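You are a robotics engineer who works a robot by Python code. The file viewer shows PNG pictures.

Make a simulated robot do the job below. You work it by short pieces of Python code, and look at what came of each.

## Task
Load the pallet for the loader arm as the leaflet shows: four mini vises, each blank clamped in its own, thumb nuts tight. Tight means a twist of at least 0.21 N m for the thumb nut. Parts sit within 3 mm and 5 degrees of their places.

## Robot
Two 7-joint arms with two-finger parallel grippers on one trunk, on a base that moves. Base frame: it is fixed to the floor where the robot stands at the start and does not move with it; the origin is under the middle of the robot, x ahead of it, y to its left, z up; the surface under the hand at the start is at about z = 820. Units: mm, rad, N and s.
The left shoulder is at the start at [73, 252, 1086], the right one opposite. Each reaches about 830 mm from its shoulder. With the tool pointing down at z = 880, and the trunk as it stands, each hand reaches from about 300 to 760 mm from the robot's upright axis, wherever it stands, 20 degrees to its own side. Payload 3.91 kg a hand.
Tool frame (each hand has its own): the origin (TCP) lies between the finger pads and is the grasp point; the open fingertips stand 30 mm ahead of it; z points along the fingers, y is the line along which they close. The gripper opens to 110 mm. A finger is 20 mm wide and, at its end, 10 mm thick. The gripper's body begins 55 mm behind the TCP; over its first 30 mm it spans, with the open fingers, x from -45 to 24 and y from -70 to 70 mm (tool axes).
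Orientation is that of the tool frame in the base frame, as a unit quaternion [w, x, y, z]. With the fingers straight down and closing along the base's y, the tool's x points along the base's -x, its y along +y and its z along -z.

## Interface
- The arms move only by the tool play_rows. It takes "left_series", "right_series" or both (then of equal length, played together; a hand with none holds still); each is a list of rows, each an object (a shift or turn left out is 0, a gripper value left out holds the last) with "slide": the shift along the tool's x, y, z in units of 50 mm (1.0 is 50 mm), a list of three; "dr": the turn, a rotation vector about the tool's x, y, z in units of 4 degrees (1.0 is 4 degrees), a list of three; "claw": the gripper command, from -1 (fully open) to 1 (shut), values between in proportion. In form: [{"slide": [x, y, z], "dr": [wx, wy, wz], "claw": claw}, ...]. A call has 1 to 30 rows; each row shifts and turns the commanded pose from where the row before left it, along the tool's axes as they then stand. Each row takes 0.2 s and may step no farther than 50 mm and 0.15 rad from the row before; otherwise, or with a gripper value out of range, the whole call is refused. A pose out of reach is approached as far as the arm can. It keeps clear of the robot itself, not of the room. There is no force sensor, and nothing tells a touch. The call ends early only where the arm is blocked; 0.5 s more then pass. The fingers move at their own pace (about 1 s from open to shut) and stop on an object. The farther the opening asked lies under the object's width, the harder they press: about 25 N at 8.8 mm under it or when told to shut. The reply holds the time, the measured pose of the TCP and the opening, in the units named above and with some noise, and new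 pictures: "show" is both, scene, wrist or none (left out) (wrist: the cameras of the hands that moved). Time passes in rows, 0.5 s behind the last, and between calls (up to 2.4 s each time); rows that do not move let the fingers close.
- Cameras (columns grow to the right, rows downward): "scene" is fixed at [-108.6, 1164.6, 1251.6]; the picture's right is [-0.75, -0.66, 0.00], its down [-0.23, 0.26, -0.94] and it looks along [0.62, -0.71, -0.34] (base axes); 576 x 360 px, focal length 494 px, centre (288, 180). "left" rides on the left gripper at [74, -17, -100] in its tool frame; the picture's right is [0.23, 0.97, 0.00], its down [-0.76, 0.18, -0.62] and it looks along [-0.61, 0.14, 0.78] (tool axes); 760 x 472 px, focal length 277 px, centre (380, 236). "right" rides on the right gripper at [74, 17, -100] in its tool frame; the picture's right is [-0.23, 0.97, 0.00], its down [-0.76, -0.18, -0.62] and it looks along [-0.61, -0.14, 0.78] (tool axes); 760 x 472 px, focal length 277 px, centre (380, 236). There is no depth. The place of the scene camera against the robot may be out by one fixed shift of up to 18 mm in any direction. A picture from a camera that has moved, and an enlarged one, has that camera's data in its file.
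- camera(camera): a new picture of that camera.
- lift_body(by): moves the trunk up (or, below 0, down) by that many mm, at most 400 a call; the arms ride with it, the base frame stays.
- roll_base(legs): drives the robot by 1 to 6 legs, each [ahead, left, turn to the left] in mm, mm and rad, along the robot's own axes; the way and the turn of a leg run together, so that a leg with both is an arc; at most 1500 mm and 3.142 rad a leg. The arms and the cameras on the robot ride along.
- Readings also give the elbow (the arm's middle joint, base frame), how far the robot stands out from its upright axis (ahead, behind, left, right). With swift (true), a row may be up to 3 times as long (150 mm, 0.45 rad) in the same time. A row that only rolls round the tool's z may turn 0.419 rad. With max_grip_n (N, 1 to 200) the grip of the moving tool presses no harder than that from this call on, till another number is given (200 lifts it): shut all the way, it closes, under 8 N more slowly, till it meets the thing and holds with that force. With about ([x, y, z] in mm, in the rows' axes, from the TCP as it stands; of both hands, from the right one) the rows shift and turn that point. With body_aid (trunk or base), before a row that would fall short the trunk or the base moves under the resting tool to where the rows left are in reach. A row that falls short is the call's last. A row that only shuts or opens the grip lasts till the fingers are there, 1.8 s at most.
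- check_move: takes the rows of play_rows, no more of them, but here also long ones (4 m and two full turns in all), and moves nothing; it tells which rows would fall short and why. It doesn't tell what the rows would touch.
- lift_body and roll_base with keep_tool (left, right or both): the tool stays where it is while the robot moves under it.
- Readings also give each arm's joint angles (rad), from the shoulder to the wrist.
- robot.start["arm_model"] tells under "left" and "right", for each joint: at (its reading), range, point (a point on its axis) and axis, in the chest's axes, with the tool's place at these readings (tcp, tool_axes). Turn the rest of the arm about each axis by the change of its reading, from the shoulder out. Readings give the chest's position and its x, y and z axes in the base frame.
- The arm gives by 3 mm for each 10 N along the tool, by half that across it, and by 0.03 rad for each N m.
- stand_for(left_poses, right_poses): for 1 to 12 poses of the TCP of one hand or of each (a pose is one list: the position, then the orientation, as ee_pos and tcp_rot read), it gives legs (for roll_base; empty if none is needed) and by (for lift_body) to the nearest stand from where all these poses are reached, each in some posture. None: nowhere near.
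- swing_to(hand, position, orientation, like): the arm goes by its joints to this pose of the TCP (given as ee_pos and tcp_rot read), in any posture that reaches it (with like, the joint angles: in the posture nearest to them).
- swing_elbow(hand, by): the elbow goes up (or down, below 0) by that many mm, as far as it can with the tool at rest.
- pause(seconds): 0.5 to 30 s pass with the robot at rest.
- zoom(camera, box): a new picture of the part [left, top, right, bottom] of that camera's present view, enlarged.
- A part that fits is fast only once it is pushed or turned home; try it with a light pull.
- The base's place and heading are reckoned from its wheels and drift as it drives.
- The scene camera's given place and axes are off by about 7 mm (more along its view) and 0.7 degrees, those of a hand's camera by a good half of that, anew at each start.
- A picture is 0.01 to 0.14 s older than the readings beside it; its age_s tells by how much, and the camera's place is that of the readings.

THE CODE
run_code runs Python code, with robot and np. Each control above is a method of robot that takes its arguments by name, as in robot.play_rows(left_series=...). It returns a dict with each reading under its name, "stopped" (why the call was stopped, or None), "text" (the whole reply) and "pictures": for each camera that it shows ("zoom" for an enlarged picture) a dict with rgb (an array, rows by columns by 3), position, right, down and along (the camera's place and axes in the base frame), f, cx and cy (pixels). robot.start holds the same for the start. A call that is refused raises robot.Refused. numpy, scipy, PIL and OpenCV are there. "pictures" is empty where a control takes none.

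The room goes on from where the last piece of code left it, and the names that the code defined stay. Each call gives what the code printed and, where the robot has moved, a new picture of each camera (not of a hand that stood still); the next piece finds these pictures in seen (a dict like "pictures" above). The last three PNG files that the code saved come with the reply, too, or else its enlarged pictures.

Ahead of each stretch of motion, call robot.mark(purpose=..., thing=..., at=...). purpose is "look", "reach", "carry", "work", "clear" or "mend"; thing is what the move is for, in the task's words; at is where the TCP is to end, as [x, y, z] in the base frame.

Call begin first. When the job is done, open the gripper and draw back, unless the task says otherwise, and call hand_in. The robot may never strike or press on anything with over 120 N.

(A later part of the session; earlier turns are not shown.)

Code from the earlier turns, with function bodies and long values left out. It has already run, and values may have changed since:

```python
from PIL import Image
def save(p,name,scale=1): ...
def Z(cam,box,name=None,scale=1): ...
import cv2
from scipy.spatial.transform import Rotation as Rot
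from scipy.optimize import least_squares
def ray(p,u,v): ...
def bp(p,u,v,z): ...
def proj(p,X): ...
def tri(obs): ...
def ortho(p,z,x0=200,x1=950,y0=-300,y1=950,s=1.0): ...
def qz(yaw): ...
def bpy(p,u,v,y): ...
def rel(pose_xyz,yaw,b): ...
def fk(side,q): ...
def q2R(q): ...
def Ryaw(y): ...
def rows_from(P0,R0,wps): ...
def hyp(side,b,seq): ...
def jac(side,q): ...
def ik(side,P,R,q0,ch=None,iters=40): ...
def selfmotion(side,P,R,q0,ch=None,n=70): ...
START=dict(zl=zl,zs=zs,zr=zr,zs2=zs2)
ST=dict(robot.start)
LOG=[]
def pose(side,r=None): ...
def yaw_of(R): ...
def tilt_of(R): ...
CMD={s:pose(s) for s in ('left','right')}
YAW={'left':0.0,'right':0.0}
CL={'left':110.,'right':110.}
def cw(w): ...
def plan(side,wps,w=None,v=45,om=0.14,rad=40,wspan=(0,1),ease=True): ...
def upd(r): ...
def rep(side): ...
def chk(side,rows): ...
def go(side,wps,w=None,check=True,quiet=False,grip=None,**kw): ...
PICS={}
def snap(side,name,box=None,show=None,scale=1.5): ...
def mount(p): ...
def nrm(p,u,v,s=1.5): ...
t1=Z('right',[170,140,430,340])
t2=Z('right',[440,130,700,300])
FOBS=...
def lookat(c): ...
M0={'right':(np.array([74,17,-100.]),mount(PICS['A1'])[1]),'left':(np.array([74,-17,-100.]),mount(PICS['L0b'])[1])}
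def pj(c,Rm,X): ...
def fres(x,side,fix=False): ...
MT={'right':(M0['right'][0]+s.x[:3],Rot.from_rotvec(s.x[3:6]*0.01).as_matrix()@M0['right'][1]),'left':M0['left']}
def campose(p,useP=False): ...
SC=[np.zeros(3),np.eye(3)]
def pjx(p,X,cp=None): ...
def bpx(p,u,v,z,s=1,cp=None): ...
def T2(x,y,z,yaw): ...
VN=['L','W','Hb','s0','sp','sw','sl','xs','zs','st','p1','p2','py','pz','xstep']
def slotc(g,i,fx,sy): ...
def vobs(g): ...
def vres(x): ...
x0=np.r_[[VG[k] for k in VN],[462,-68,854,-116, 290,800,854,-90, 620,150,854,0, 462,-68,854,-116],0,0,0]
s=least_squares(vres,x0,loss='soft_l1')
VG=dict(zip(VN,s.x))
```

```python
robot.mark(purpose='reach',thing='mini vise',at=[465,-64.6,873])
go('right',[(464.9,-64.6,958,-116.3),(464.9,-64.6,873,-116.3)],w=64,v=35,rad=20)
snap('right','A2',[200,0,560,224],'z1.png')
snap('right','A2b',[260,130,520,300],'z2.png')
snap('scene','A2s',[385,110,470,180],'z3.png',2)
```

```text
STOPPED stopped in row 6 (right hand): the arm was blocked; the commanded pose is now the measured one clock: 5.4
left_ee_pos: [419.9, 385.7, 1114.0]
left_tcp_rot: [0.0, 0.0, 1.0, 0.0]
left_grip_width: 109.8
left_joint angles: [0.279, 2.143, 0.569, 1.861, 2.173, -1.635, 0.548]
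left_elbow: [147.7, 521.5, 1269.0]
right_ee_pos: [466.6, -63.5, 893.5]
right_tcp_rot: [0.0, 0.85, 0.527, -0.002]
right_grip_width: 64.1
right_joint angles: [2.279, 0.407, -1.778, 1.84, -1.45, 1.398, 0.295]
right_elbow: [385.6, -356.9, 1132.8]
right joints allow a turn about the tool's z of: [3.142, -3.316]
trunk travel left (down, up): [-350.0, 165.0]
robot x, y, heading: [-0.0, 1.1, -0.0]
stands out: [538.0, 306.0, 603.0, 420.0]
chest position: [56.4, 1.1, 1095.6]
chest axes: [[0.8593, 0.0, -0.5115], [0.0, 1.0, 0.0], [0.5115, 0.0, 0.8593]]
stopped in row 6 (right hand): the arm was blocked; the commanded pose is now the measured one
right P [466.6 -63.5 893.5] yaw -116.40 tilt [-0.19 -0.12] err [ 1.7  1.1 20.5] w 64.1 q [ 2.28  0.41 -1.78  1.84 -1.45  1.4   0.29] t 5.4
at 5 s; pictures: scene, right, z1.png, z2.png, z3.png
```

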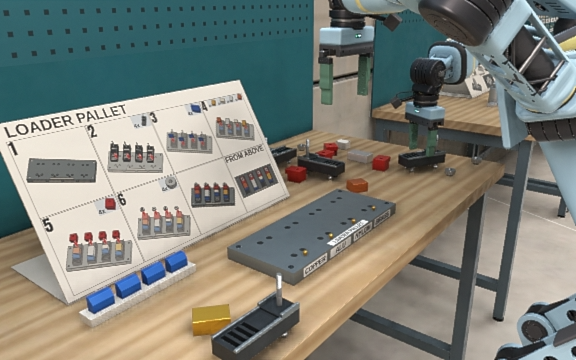

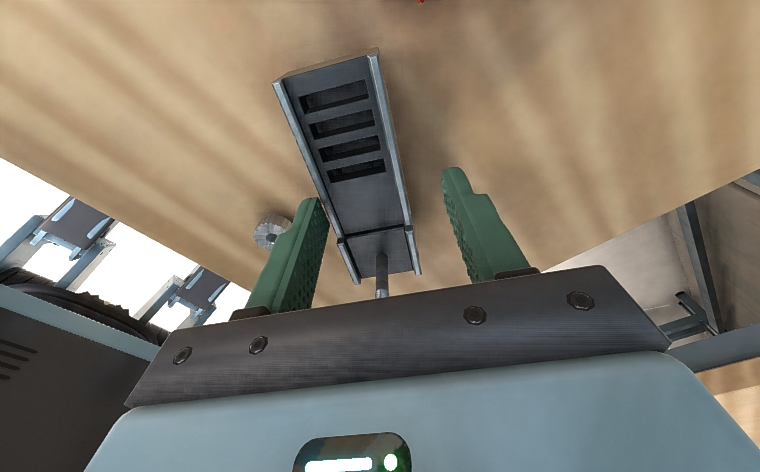

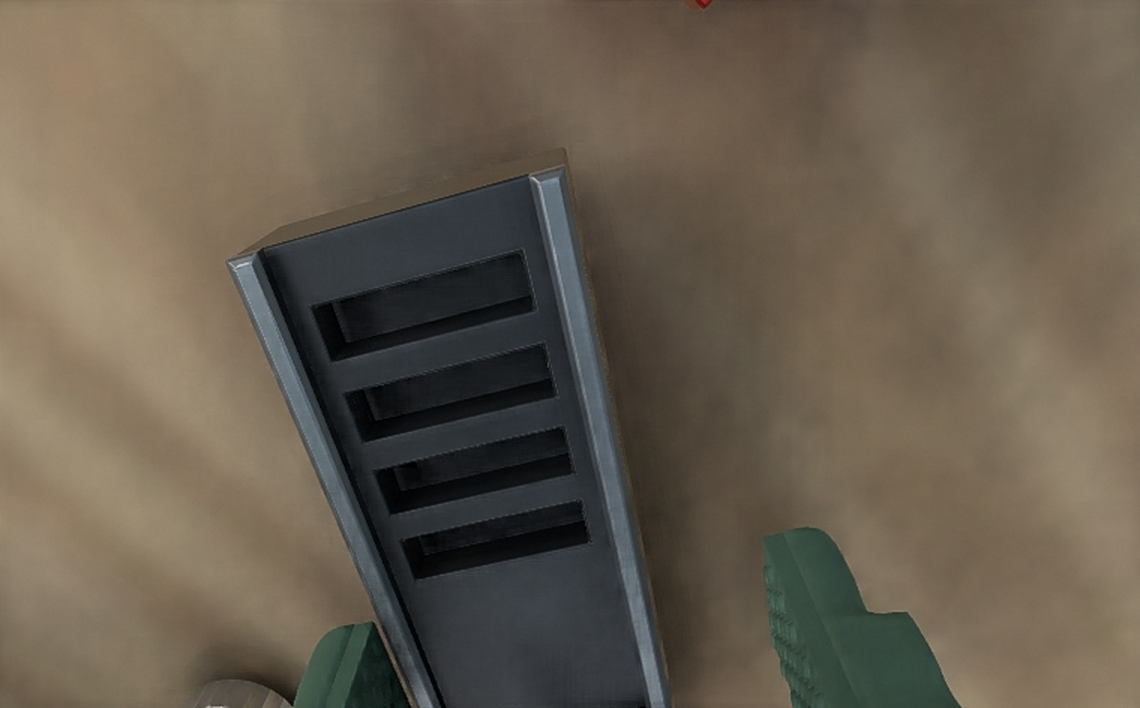

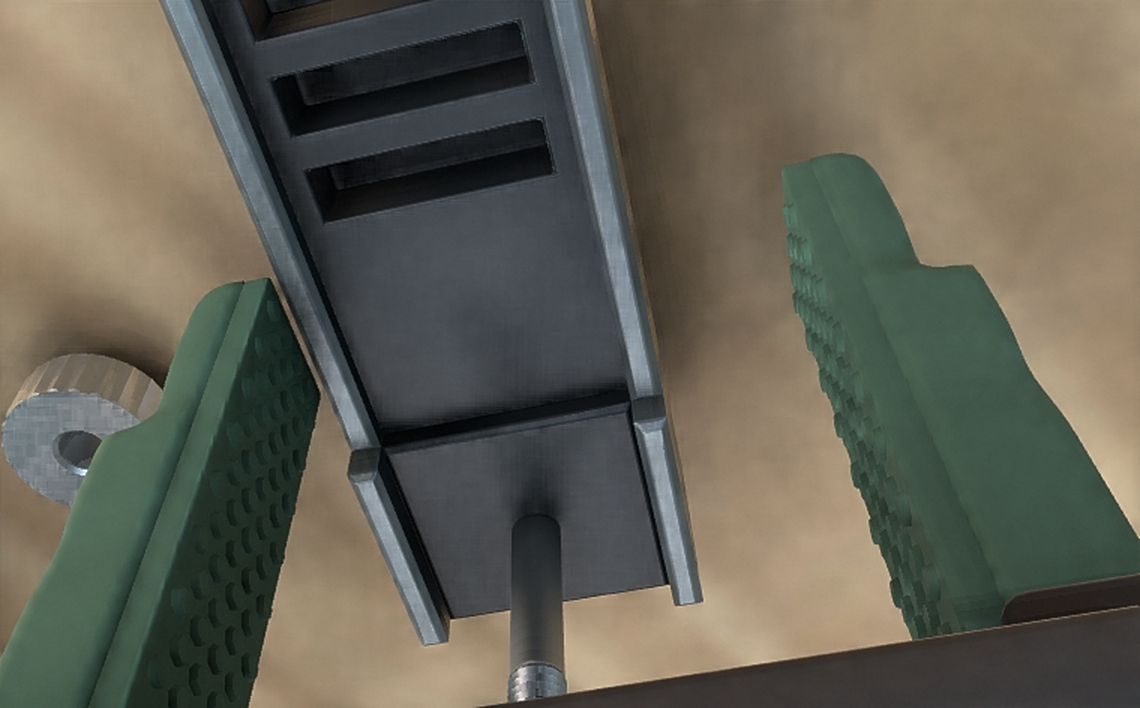

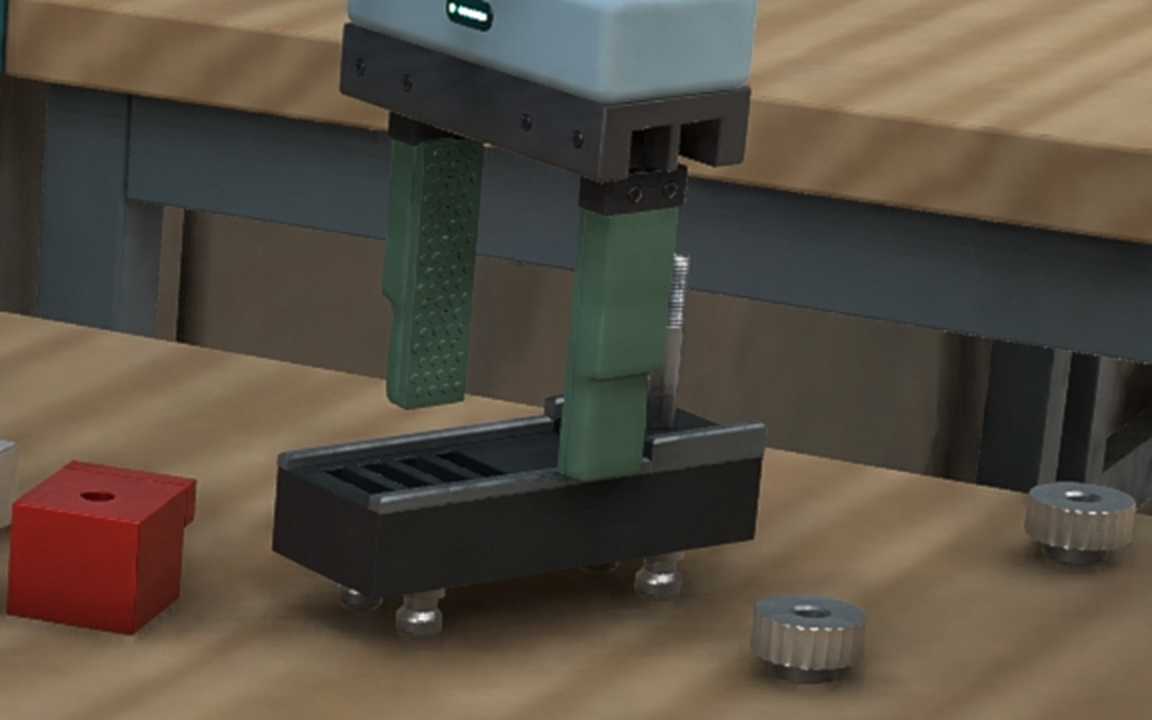

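```python
def sync(side):
    P,R=pose(side); CMD[side]=(P,R); y=yaw_of(R); YAW[side]=y+360*np.round((YAW[side]-y)/360)
sync('right');CL['right']=64
def fitpose(obs,x0,fixz=None,free6=False):
    """obs: list of (pic, scale, [(X,uv)])"""
    def f(x):
        z=x[2] if fixz is None else fixz
        return np.concatenate([(pjx(p,T2(x[0],x[1],z,x[3])(np.array([a for a,b in o])))*sc-np.array([b for a,b in o])).ravel() for p,sc,o in obs])
    s=least_squares(f,x0,loss='soft_l1',f_scale=2);return s.x,s.fun.std()
def slotobs(cs):
    H=[]
    for i,c in enumerate(cs):
        if c: H+=[(slotc(VG,i,-1,-1),c[0]),(slotc(VG,i,-1,1),c[1]),(slotc(VG,i,1,-1),c[2]),(slotc(VG,i,1,1),c[3])]
    return H
oA2=slotobs([[(311,306),(523,249),(332,362),(536,310)],[(344,393),(545,343),(362,442),(556,398)],[(374,471),(565,427),(391,515),(574,474)],[(401,541),(583,500),(416,580),(591,543)]])
oA2b=[([VG['xs'],0,VG['st']],(537,528))]
print(fitpose([(PICS['A2'],1.5,oA2),(PICS['A2b'],1.5,oA2b)],[465,-64,860,-116]))
ob=vobs(VG)
print(fitpose([(PICS['A1a'],1.5,ob[3][2]),(PICS['A1b'],1.5,ob[4][2])],[465,-64,860,-116]))
L,W,H=VG['L']/2,VG['W']/2,VG['Hb']
print('scene before',fitpose([(PICS['sA'],2,ob[0][2])],[465,-64,855,-116],fixz=855.4))
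print('scene now',fitpose([(PICS['A2s'],2,[([-L,W,0],(278,467)),([-L,W,-H],(273,549)),([L,-W,0],(763,457)),([L,-W,-H],(754,538)),([VG['p1'],-VG['py'],VG['pz']],(419,620)),([VG['p2'],-VG['py'],VG['pz']],(659,581))])],[465,-64,855,-116],fixz=855.4))
print('nut2',bpx(PICS['A2b'],78,452,836,1.5),bpx(PICS['A1b'],271,225,836,1.5))
```

```text
(array([ 457.98,  -55.26,  858.69, -116.61]), np.float64(0.9289129394342206))
(array([ 464.86,  -64.62,  860.07, -116.26]), np.float64(1.0597192830179623))
scene before (array([ 468.29,  -51.54,  854.06, -114.71]), np.float64(2.0392147797436486))
scene now (array([ 462.19,  -43.05,  854.88, -115.08]), np.float64(1.2176793459232578))
nut2 [372.3  -49.34 836.  ] [371.35 -49.35 836.  ]
at 5 s; pictures: none, as the robot has not moved
```

```python
r=robot.pause(seconds=1.0);upd(r);rep('right')
snap('right','A3',[200,0,560,224],'z1.png')
snap('scene','A3s',[385,110,470,180],'z3.png',2)
```

```text
right P [466.7 -63.5 893.7] yaw -116.24 tilt [-0.13 -0.22] err [0.1 0.  0.2] w 64.2 q [ 2.28  0.41 -1.78  1.84 -1.45  1.4   0.3 ] t 6.4
at 6 s; pictures: scene, z1.png, z3.png
```

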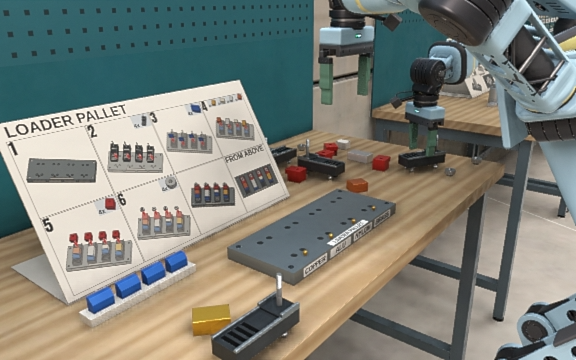

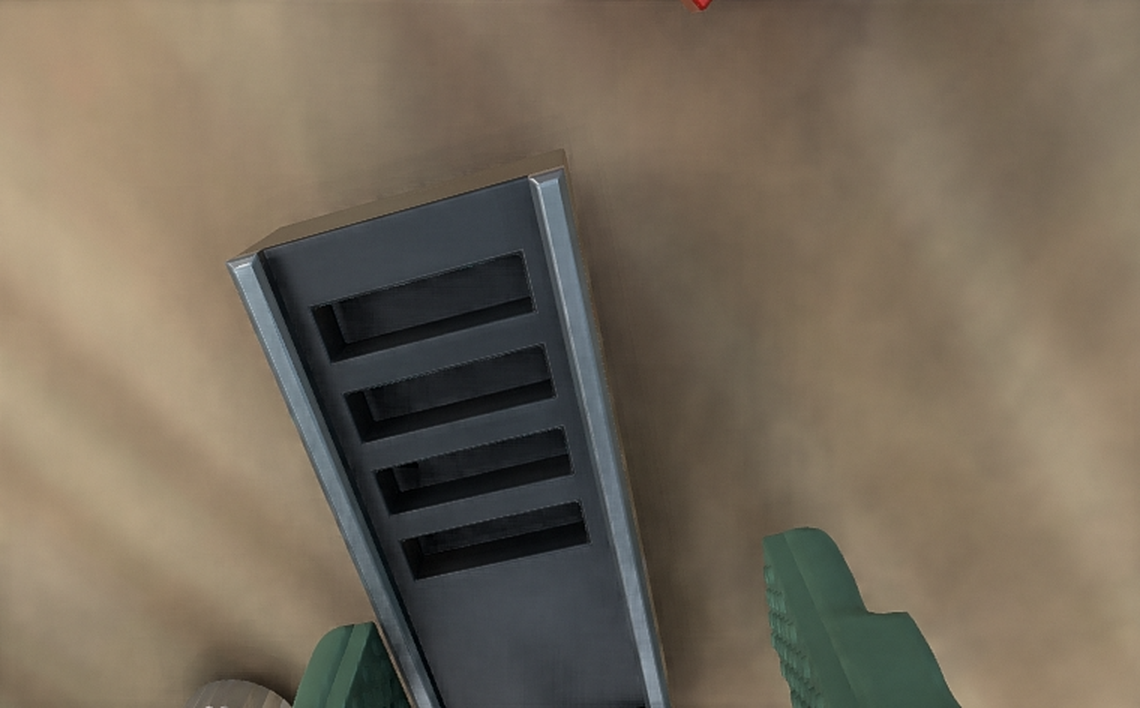

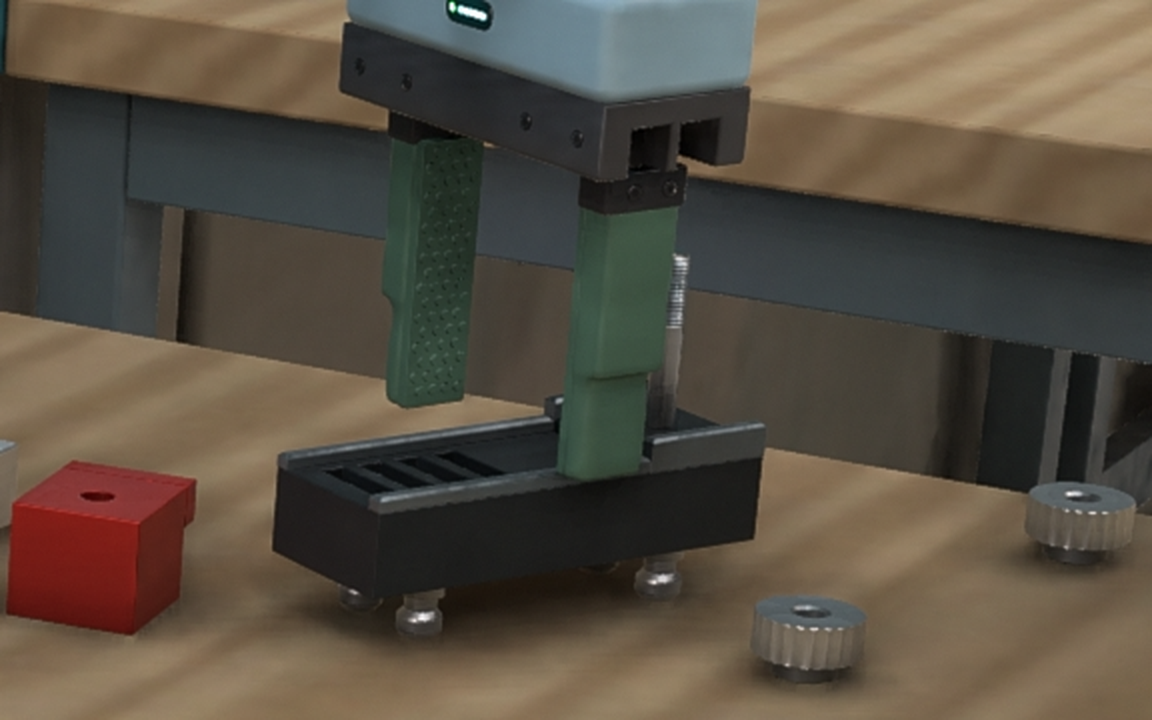

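```python
robot.mark(purpose='mend',thing='mini vise',at=[458,-55.3,872])
go('right',[(458,-55.3,898,-116.6),(458,-55.3,872,-116.6)],v=14,rad=4)
snap('right','A4',[200,0,560,224],'z1.png')
snap('right','A4b',[260,130,520,300],'z2.png')
snap('scene','A4s',[385,110,470,180],'z3.png',2)
```

```text
right P [457.7 -53.8 871.7] yaw -116.24 tilt [ 0.02 -0.26] err [-0.3  1.5 -0.3] w 64.1 q [ 2.24  0.38 -1.8   1.85 -1.49  1.37  0.34] t 7.6
at 8 s; pictures: scene, right, z1.png, z2.png, z3.png
```

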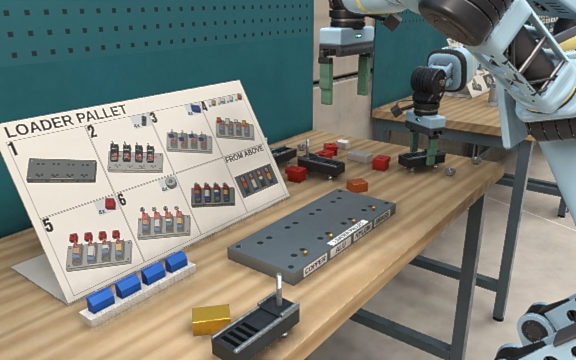

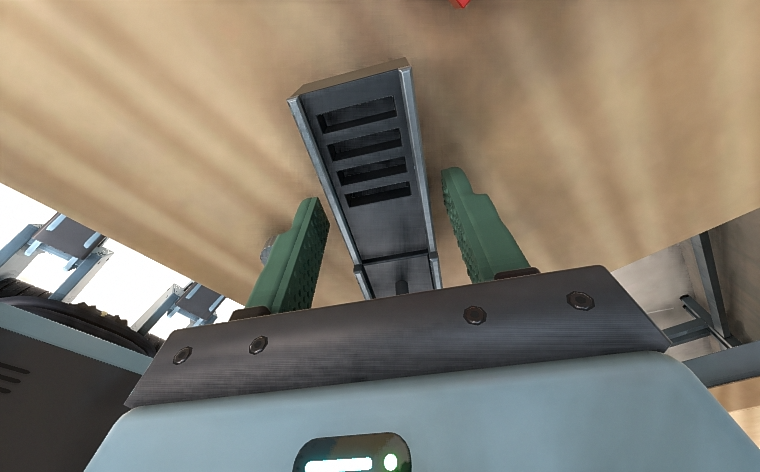

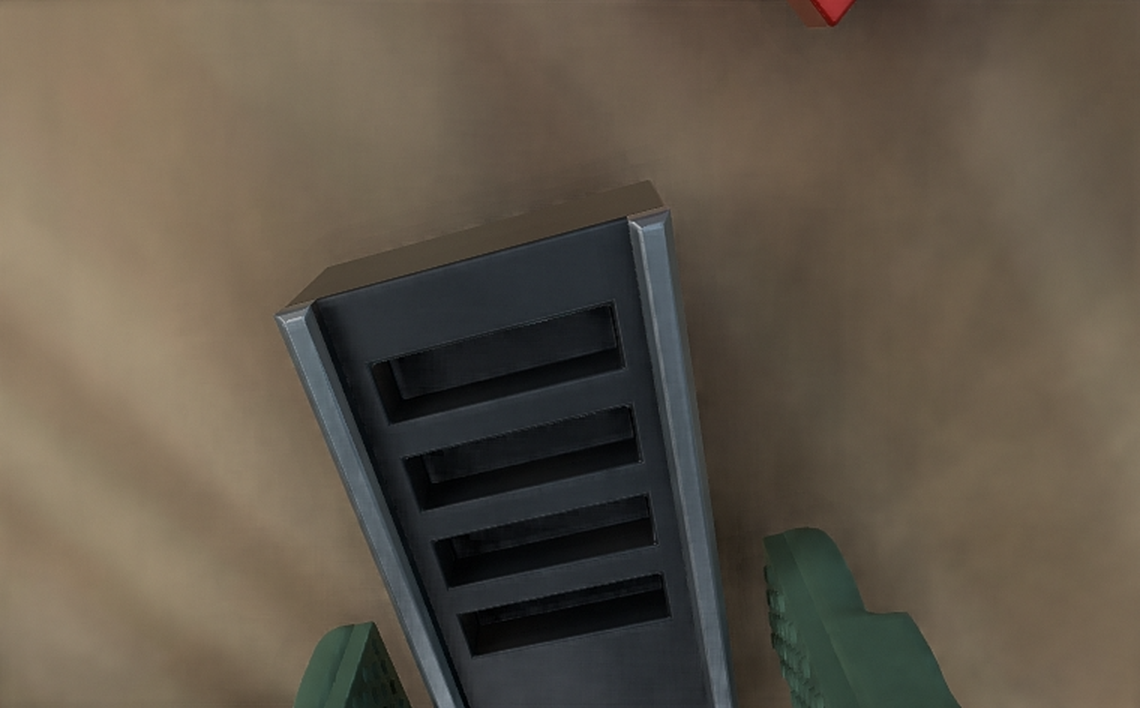

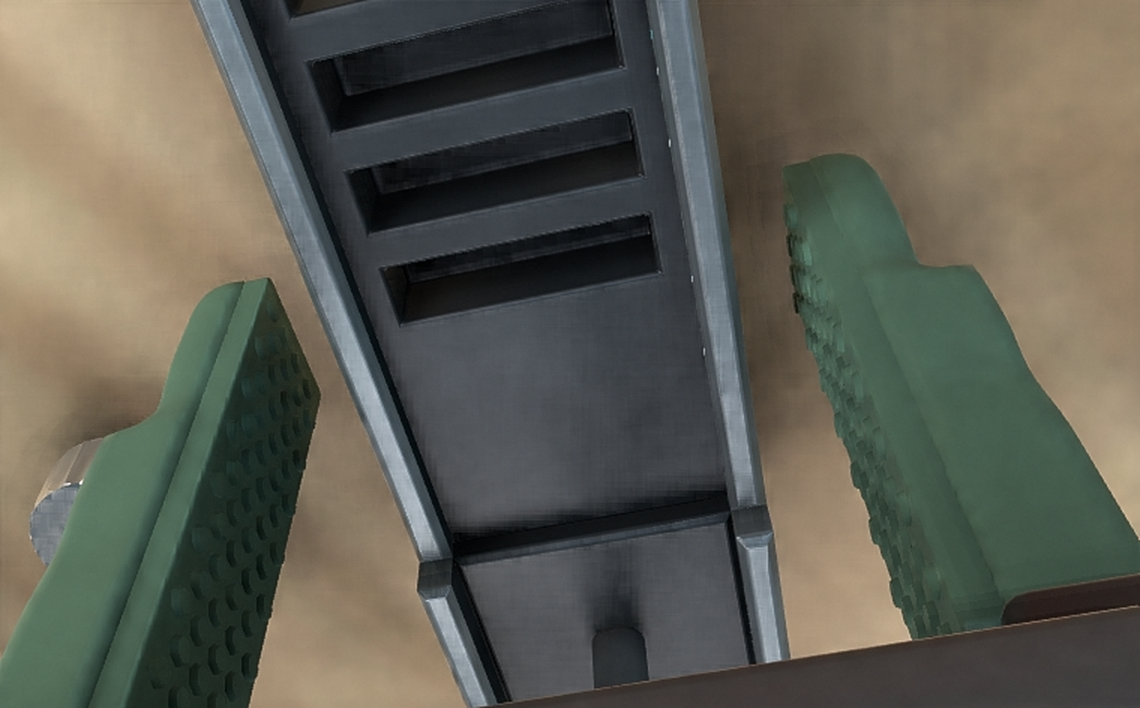

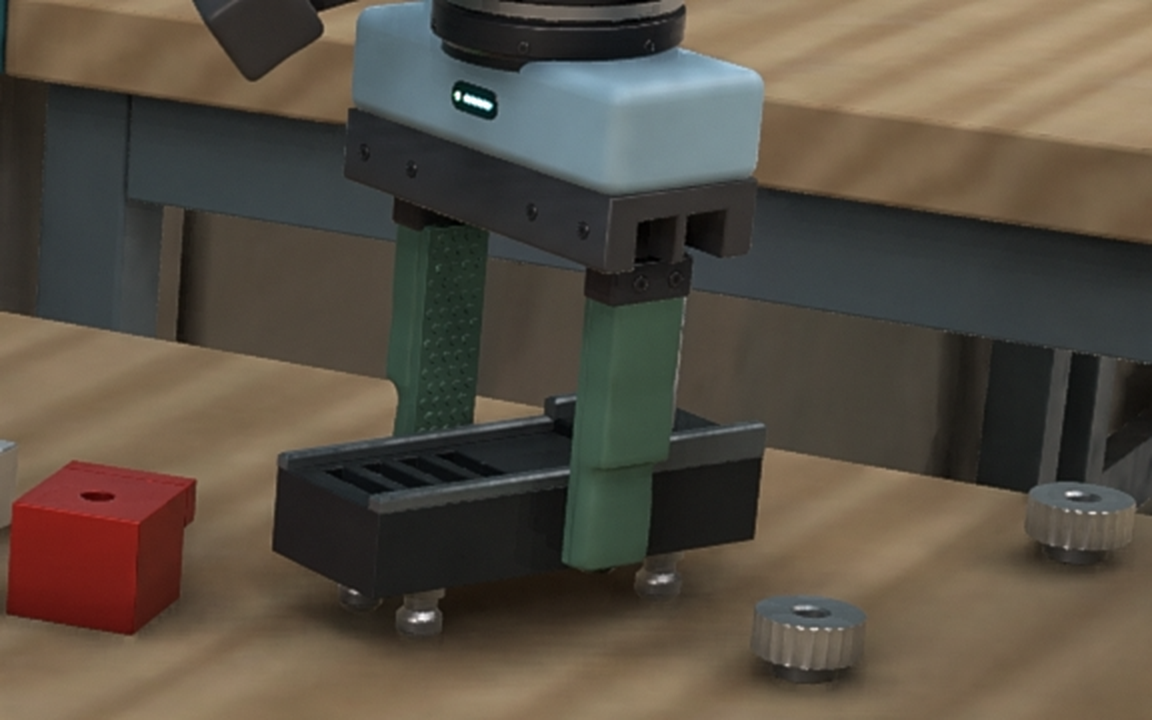

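```python
from scipy.ndimage import map_coordinates, gaussian_filter
def grip(side,w,n=None):
    a={side+'_series':[{'claw':cw(w)}]}
    if n: a['max_grip_n']=n
    r=robot.play_rows(**a);upd(r);CL[side]=w;LOG.append((side,r['text']))
    if r['stopped']: print('STOPPED',r['stopped'])
    rep(side)
def seg(a,b,n=8,pol=0,m=0.12):
    a=np.array(a,float);b=np.array(b,float);t=np.linspace(m,1-m,n)[:,None]
    return np.c_[a+(b-a)*t,np.tile((b-a)/np.linalg.norm(b-a),(n,1)),np.full(n,pol)]
def circ(c,r,n=24,pol=0,a0=0,a1=360):
    t=np.radians(np.linspace(a0,a1,n,endpoint=False));c=np.array(c,float)
    return np.c_[c[0]+r*np.cos(t),c[1]+r*np.sin(t),np.full(n,c[2]),-np.sin(t),np.cos(t),np.zeros(n),np.full(n,pol)]
def rect(x0,x1,y0,y1,z,pol=0,nx=8,ny=8):
    # counter-clockwise from above; pol=+1: brighter outside
    return np.vstack([seg([x0,y0,z],[x1,y0,z],nx,pol),seg([x1,y0,z],[x1,y1,z],ny,pol),seg([x1,y1,z],[x0,y1,z],nx,pol),seg([x0,y1,z],[x0,y0,z],ny,pol)])
def xf(E,R,t): return np.c_[E[:,:3]@R.T+t,E[:,3:6]@R.T,E[:,6]]
def Rz(y): return Rot.from_euler('z',y,degrees=True).as_matrix()
def place(E,x): 
    R=Rz(x[3])
    if len(x)>=6: R=R@Rot.from_rotvec(np.radians([x[4],x[5],0])).as_matrix()
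    return xf(E,R,np.array(x[:3]))
def prep(p):
    if 'g' not in p:
        im=p['rgb'].astype(np.float32); p['g']=np.stack([gaussian_filter(np.sqrt(im[...,k]+4)*16,0.9) for k in range(3)],-1)
        m=np.zeros(im.shape[:2],bool)
        if p['side']!='scene':
            m=(im[...,1]>im[...,0]*1.25+3)&(im[...,1]>im[...,2]*1.08)
            m=cv2.morphologyEx(m.astype(np.uint8),cv2.MORPH_OPEN,np.ones((5,5),np.uint8))
            m=cv2.dilate(m,np.ones((13,13),np.uint8))>0
            vv,uu=np.mgrid[:im.shape[0],:im.shape[1]];U=(uu-p['cx'])/p['f']*277.2+380;V=(vv-p['cy'])/p['f']*277.2+236
            if p['side']=='right': m|=(V>331-(U-170)*0.153-3)&(U>120)&(U<680)
            else: m|=(V>251+(U-165)*0.158-3)&(U>80)&(U<650)
        p['m']=m
def findedges(p,E,rad,cp=None,thr=2.0):
    prep(p);uv=pjx(p,E[:,:3],cp);t=pjx(p,E[:,:3]+E[:,3:6]*0.1,cp)-uv;t/=np.linalg.norm(t,axis=1)[:,None]+1e-12
    n=np.c_[-t[:,1],t[:,0]]  # outward for ccw seen from above
    h,w=p['m'].shape;ok=(uv[:,0]>4)&(uv[:,0]<w-4)&(uv[:,1]>4)&(uv[:,1]<h-4)
    ok[ok]&=~p['m'][uv[ok,1].astype(int),uv[ok,0].astype(int)]
    s=np.arange(-rad-1,rad+1.01,0.5);k=np.array([-2,-1,0,1,2])*1.0
    Q=uv[:,None,None,:]+n[:,None,None,:]*s[None,:,None,None]+t[:,None,None,:]*k[None,None,:,None]-0.5
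    I=np.stack([map_coordinates(p['g'][...,c],[Q[...,1],Q[...,0]],order=1,mode='nearest').mean(2) for c in range(3)],-1)
    G=(I[:,2:]-I[:,:-2]);s=s[1:-1]
    sc=np.where(E[:,6:7]==0,np.linalg.norm(G,axis=2)/1.732,G.mean(2)*E[:,6:7])
    j=np.argmax(sc*np.exp(-0.5*(s/(rad*0.9))**2),1);i=np.arange(len(j))
    ok&=(j>0)&(j<len(s)-1);j=np.clip(j,1,len(s)-2)
    a,b,c=sc[i,j-1],sc[i,j],sc[i,j+1];d=np.clip(0.5*(a-c)/np.minimum(a-2*b+c,-1e-6),-1,1)
    ok&=b>thr
    return uv+n*(s[j]+d*0.5)[:,None],n,ok
def efit(pics,model,x0,free=None,rads=(10,6,3,3),show=None,prior=None,cps=None,thr=2.0):
    x=np.array(x0,float);free=list(range(len(x))) if free is None else free
    cps=cps or [campose(p) for p in pics]
    for rad in rads:
        F=[findedges(p,model(x),rad,cp,thr) for p,cp in zip(pics,cps)]
        def f(y):
            xx=x.copy();xx[free]=y;E=model(xx)
            r=[((pjx(p,E[:,:3],cp)-q)*n).sum(1)[ok] for p,cp,(q,n,ok) in zip(pics,cps,F)]
            return np.concatenate(r+([prior(xx)] if prior else []))
        s=least_squares(f,x[free],loss='cauchy',f_scale=max(0.6,rad/5));x[free]=s.x
    info='n=%d/%d med=%.2fpx'%(len(s.fun),len(model(x))*len(pics),np.median(np.abs(s.fun)))
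    if show: overlay(pics[0],model(x),show,cps[0],F[0])
    return x,info
def overlay(p,E,name,cp=None,F=None,sc=1.5):
    im=cv2.resize(p['rgb'].astype(np.uint8),None,fx=sc,fy=sc,interpolation=cv2.INTER_CUBIC)
    for i,q in enumerate(pjx(p,E[:,:3],cp)*sc):
        if np.abs(q).max()<5000: cv2.circle(im,(int(q[0]),int(q[1])),1,(0,255,0) if F is None or F[2][i] else (255,0,255),-1)
    Image.fromarray(im).save(name)
def viseE(g=None,slots=range(4)):
    g=g or VG;E=[]
    for i in slots:
        xc=g['s0']+g['sp']*i;E.append(rect(xc-g['sw']/2,xc+g['sw']/2,-g['sl']/2,g['sl']/2,0,1,4,10))
    return np.vstack(E)
x,info=efit([PICS['A4']],lambda x:place(viseE(),x),[458,-55.3,858.7,-116.6],show='z1.png');print(x,info)
for n,x0 in [('A2',[458,-55.3,858.7,-116.6]),('A3',[458,-55.3,858.7,-116.6]),('A1a',[464.9,-64.6,860,-116.3])]: print(n,efit([PICS[n]],lambda x:place(viseE(),x),x0))
robot.mark(purpose='reach',thing='mini vise',at=[458,-55.3,872])
grip('right',0)
snap('right','A5',[240,40,520,224],'z2.png')
```

```text
[ 457.99  -55.82  859.21 -116.54] n=112/112 med=0.15px
A2 (array([ 457.71,  -55.22,  858.42, -116.76]), 'n=112/112 med=0.09px')
A3 (array([ 457.74,  -55.21,  858.42, -116.71]), 'n=112/112 med=0.10px')
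A1a (array([ 465.06,  -64.66,  860.7 , -116.39]), 'n=112/112 med=0.40px')
right P [458.5 -54.2 872.3] yaw -116.40 tilt [-0.13 -0.22] err [0.5 1.1 0.3] w 46.1 q [ 2.24  0.38 -1.8   1.85 -1.5   1.37  0.34] t 8.6
at 9 s; pictures: scene, right, z1.png, z2.png
```

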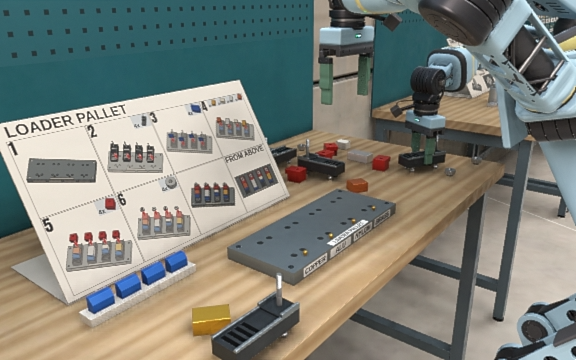

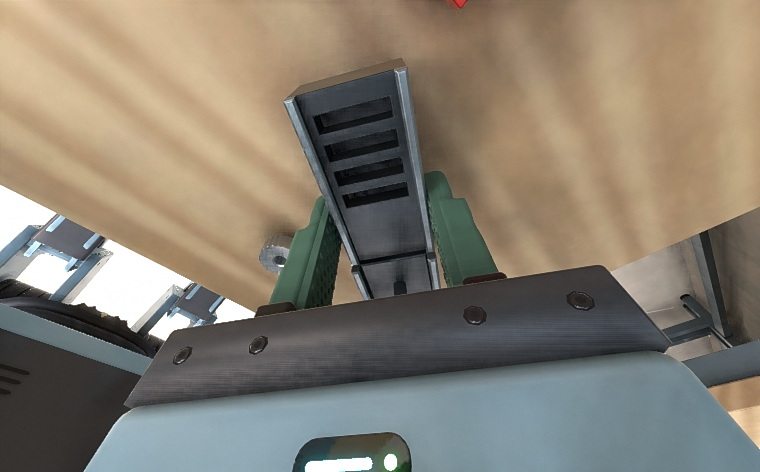

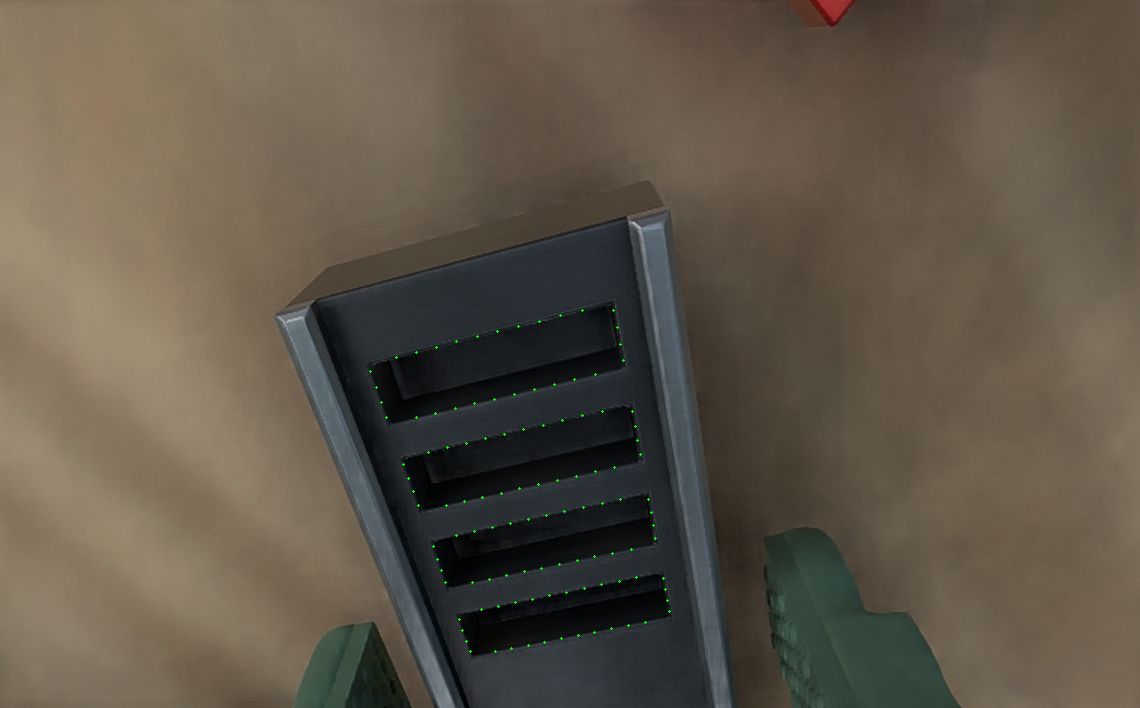

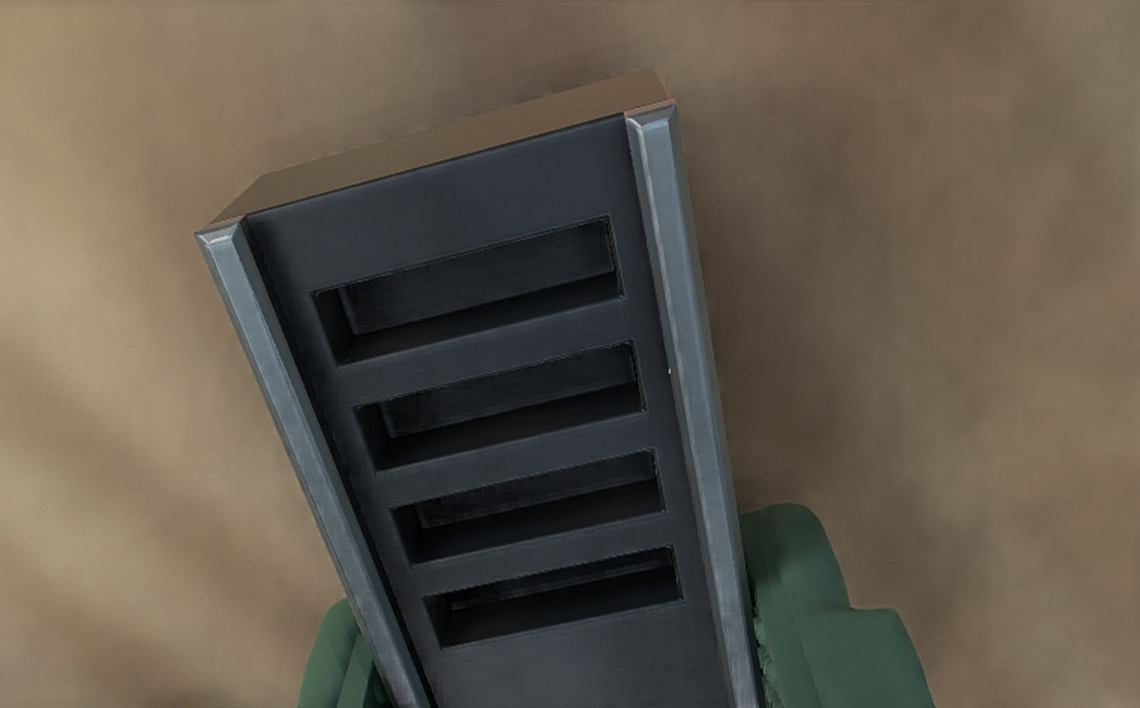

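```python
robot.mark(purpose='carry',thing='mini vise',at=[425,490,985])
go('right',[(458,-55.3,930,-116.6),(450,40,985,-19)],rad=25)
snap('right','A6',[240,40,520,224])
def drive(legs):
    b0=np.array(ST['robot x, y, heading'])
    r=robot.roll_base(legs=[[float(v) for v in l] for l in legs]);upd(r);print(r['stopped'],ST['robot x, y, heading'],ST['chest position'])
    for s in ('left','right'):
        YAW[s]+=np.degrees(ST['robot x, y, heading'][2]-b0[2]);sync(s);rep(s)
def arc(dx,dy,th):
    if abs(th)<1e-6: return [dx,dy,0]
    A=np.array([[np.sin(th),-(1-np.cos(th))],[1-np.cos(th),np.sin(th)]])/th
    return list(np.linalg.solve(A,[dx,dy]))+[th]
print(bpx(PICS['A1'],90,160,100),bpx(PICS['A1'],200,232,100),bpx(PICS['A1'],150,312,950))
print(arc(30,135,np.radians(22)))
```

```text
right P [449.9  41.3 985.9] yaw -19.11 tilt [-0.19  0.26] err [-0.1  1.3  0.9] w 46.1 q [ 2.32  0.12 -1.55  1.62 -1.36  1.61 -1.31] t 12.2
[-564.96  203.2   100.  ] [-526.93 -221.73  100.  ] [341.46 -94.59 950.  ]
[np.float64(55.54864341349081), np.float64(127.57768156460632), np.float64(0.3839724354387525)]
at 12 s; pictures: scene, right, 199_zoom.png
```

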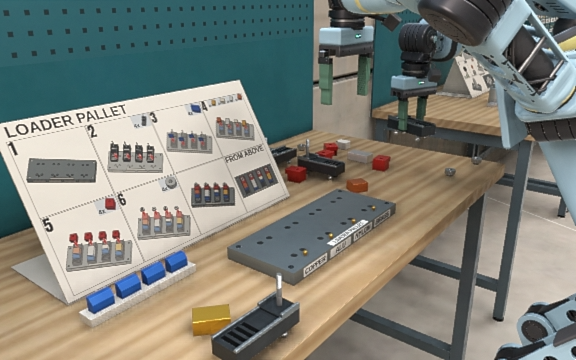

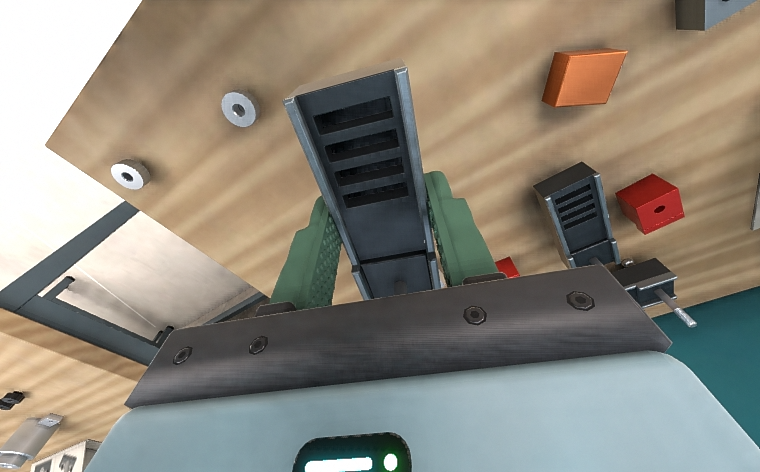

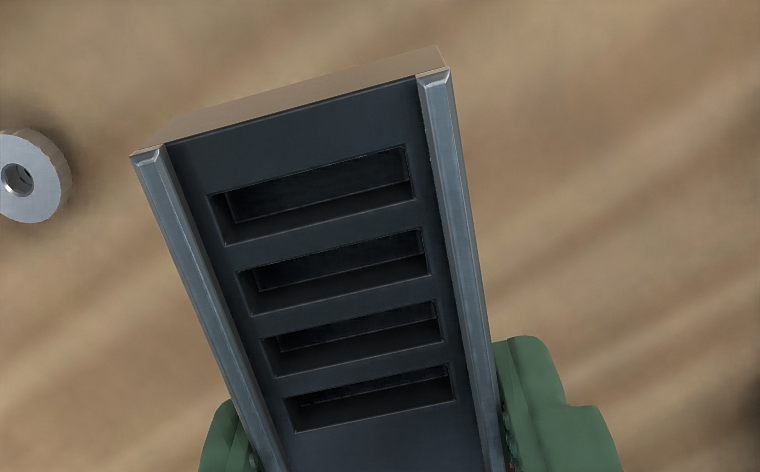

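```python
def tiles(side,name):
    return [snap(side,'%s_%d%d'%(name,i,j),[x,y,x+280,y+174]) for i,x in enumerate((0,240,480)) for j,y in enumerate((0,150))]
tA6=tiles('right','A6t')
robot.mark(purpose='carry',thing='mini vise',at=[430,472,985])
drive([[0,130,0],arc(30,135,np.radians(22))])
tP1=tiles('right','P1');snap('right','P1f');tL1=tiles('left','L1');snap('left','L1f');snap('scene','S1','',None) if False else None
save(PICS['P1f'],'z1.png');save(PICS['L1f'],'z2.png')
```

```text
None [29.5, 263.8, 0.399] [81.2, 285.4, 1095.7]
left P [ 267.8  781.5 1113.5] yaw 22.84 tilt [0. 0.] err [0. 0. 0.] w 109.8 q [ 0.28  2.14  0.57  1.86  2.17 -1.64  0.55] t 15.7
right P [427.9 476.  984.1] yaw 3.67 tilt [-0.23  0.11] err [0. 0. 0.] w 46.1 q [ 2.32  0.13 -1.55  1.62 -1.35  1.61 -1.3 ] t 15.7
at 16 s; pictures: scene, right, left, z1.png, z2.png
```

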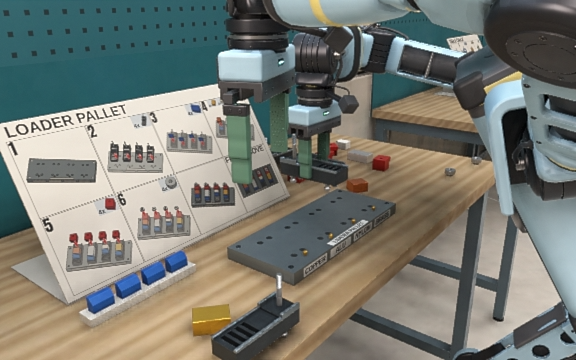

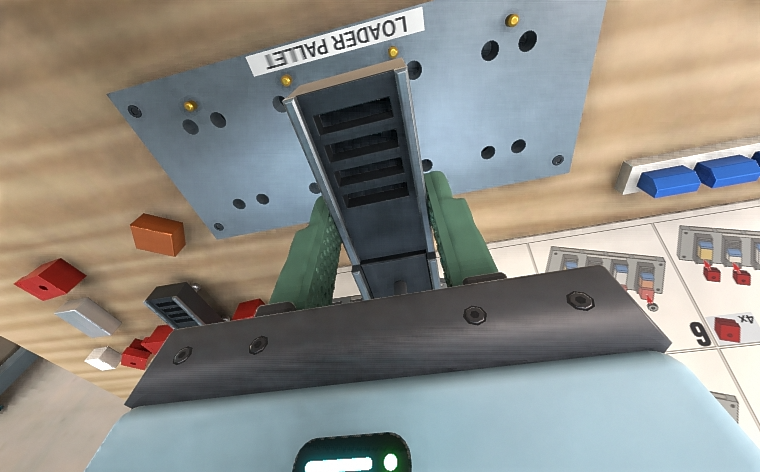

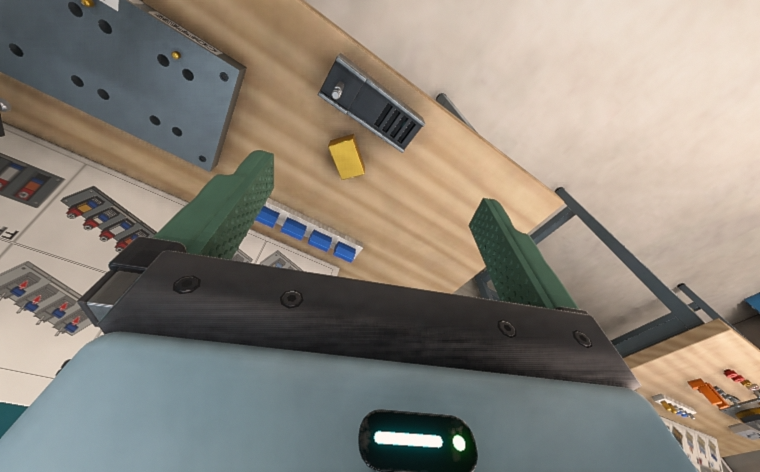

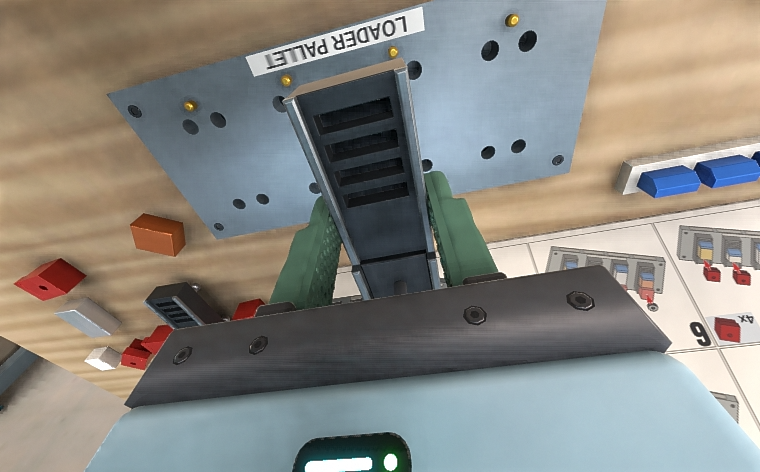

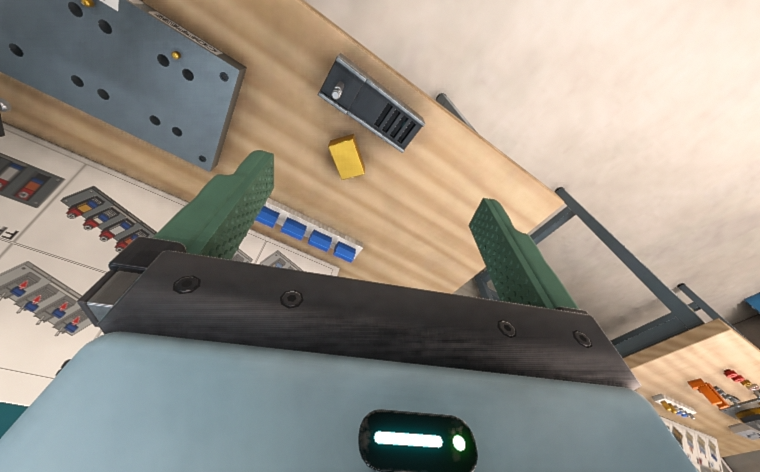

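```python
PG=dict(hx=39.,hy=13.,pitch=82.,r=6.5)
def palE(g=None,skip=()):
    g=g or PG
    return np.vstack([circ([sx*g['hx'],(1.5-k)*g['pitch']+sy*g['hy'],0],g['r'],16,1) for k in range(4) for sx in (-1,1) for sy in (-1,1) if (k,sx,sy) not in skip and k not in skip])
for k,sd in (('zl','left'),('zs','scene'),('zr','right'),('zs2','scene'),('r_full','right'),('l_full','left')):
    START[k]=dict(START[k]);START[k]['side']=sd
    if sd!='scene': START[k]['P'],START[k]['R']=pose(sd,robot.start)
for sd in('left','right'):
    START[sd+'_tiles']=[dict(t,side=sd,P=pose(sd,robot.start)[0],R=pose(sd,robot.start)[1]) for t in START[sd+'_tiles']]
def pm(x): return place(palE(dict(hx=39,hy=x[6],pitch=x[7],r=x[8])),x[:6])
x,info=efit([START['zl']],pm,[426.8,448,840,3,0,0,13.1,82.3,6.5],rads=(8,5,3,2),show='z1.png');print(x,info)
PG.update(hy=x[6],pitch=x[7],r=x[8])
x,info=efit([START['zs']],lambda x:place(palE(),x),[430,449,834.5,3.3,0,0],rads=(12,8,5,3,2));print('scene',x,info)
p=PICS['P1f']
print(bpx(p,528,41,836),bpx(p,490,49,836),bpx(p,518,146,836),bpx(p,488,152,836),bpx(p,218,120,836),bpx(p,190,127,836),bpx(p,263,199,836),bpx(p,239,203,836))
```

```text
[426.5  448.26 842.61   2.75  -0.29   0.19  12.99  81.95   6.04] n=256/256 med=0.10px
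scene [435.1  446.27 831.6    3.3   -0.25   0.4 ] n=256/256 med=0.08px
[383.29 593.31 836.  ] [383.58 566.09 836.  ] [463.51 596.59 836.  ] [464.67 570.02 836.  ] [396.13 338.34 836.  ] [397.4  310.97 836.  ] [476.8  342.99 836.  ] [477.11 316.01 836.  ]
at 16 s; pictures: z1.png
```

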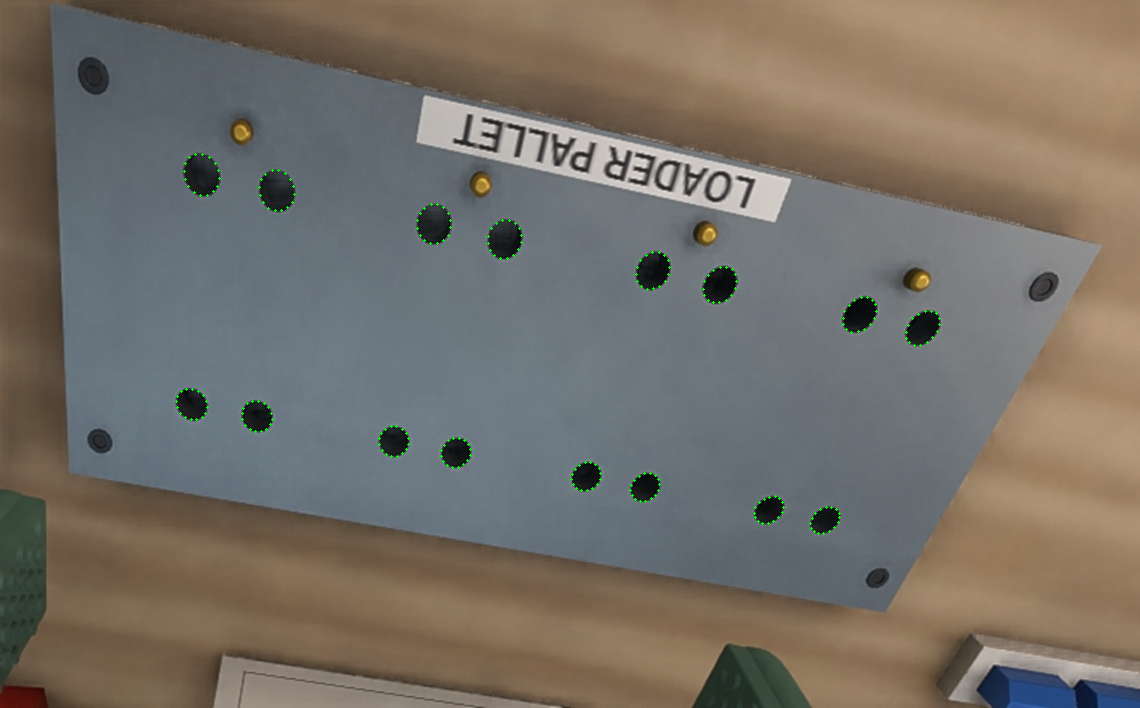

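```python
PG=dict(hx=39.,hy=13.,pitch=82.,r=6.04)
k=39/38.86
for n in VG: VG[n]=float(VG[n])*k
VG['sp']=12.0
x0=[430.5,454,841.5,3.0,0,0]
x,info=efit([PICS['P1f']],lambda x:place(palE(skip=(1,2)),x),x0,free=[0,1,2,3],rads=(8,5,3));print(x,info)
x,info=efit(tP1,lambda x:place(palE(skip=(1,2)),x),x,rads=(6,3,2));print('R',x,info);xR=x
x,info=efit(tL1,lambda x:place(palE(skip=(3,)),x),x,rads=(14,8,4,2));print('L',x,info)
def toolcp(p): return MT[p['side']]
RD=np.diag([-1.,1,-1])   # level frame <-> tool frame
def levcp(p): 
    c,R=MT[p['side']]; return RD@c,RD@R     # camera in a frame at the TCP, x = away from the camera side, z up
for n in ('A5','A6'):
    print(n,efit([PICS[n]],lambda x:place(viseE(),x),[0,0,-13,0,0,0],cps=[levcp(PICS[n])]))
def vm(x):
    g=dict(VG);g['sw']=x[6];g['sl']=x[7];return place(viseE(g),x[:6])
print(efit([PICS['A6']],vm,[0,0,-13,0,0,0,7.45,30.4],cps=[levcp(PICS['A6'])]))
print(VG)
```

```text
[428.11 455.56 844.7    2.87   0.     0.  ] n=128/128 med=0.11px
R [428.26 455.6  844.44   2.85  -0.1   -0.03] n=213/768 med=0.50px
L [427.89 453.7  845.11   2.86  -0.25   0.1 ] n=144/1152 med=0.32px
A5 (array([  1.  ,  -0.19, -13.65,  -0.2 ,  -0.61,   0.29]), 'n=112/112 med=0.13px')
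A6 (array([  1.39,  -0.18, -14.06,   0.11,  -0.01,  -0.36]), 'n=112/112 med=0.13px')
(array([  1.2 ,  -0.18, -13.87,  -0.04,  -0.44,   0.29,   7.47,  30.3 ]), 'n=112/112 med=0.10px')
{'L': 123.05957562780493, 'W': 44.71236567793934, 'Hb': 23.14173550569766, 's0': -49.634004296113645, 'sp': 12.0, 'sw': 7.4790164912542485, 'sl': 30.53668796865167, 'xs': 44.71897407644452, 'zs': 52.87326137288022, 'st': 4.489933825049883, 'p1': -38.97457666451212, 'p2': 39.03258420273881, 'py': 12.981124311703422, 'pz': -35.71534879458712, 'xstep': 24.510381587910818}
at 16 s; pictures: none, as the robot has not moved
```

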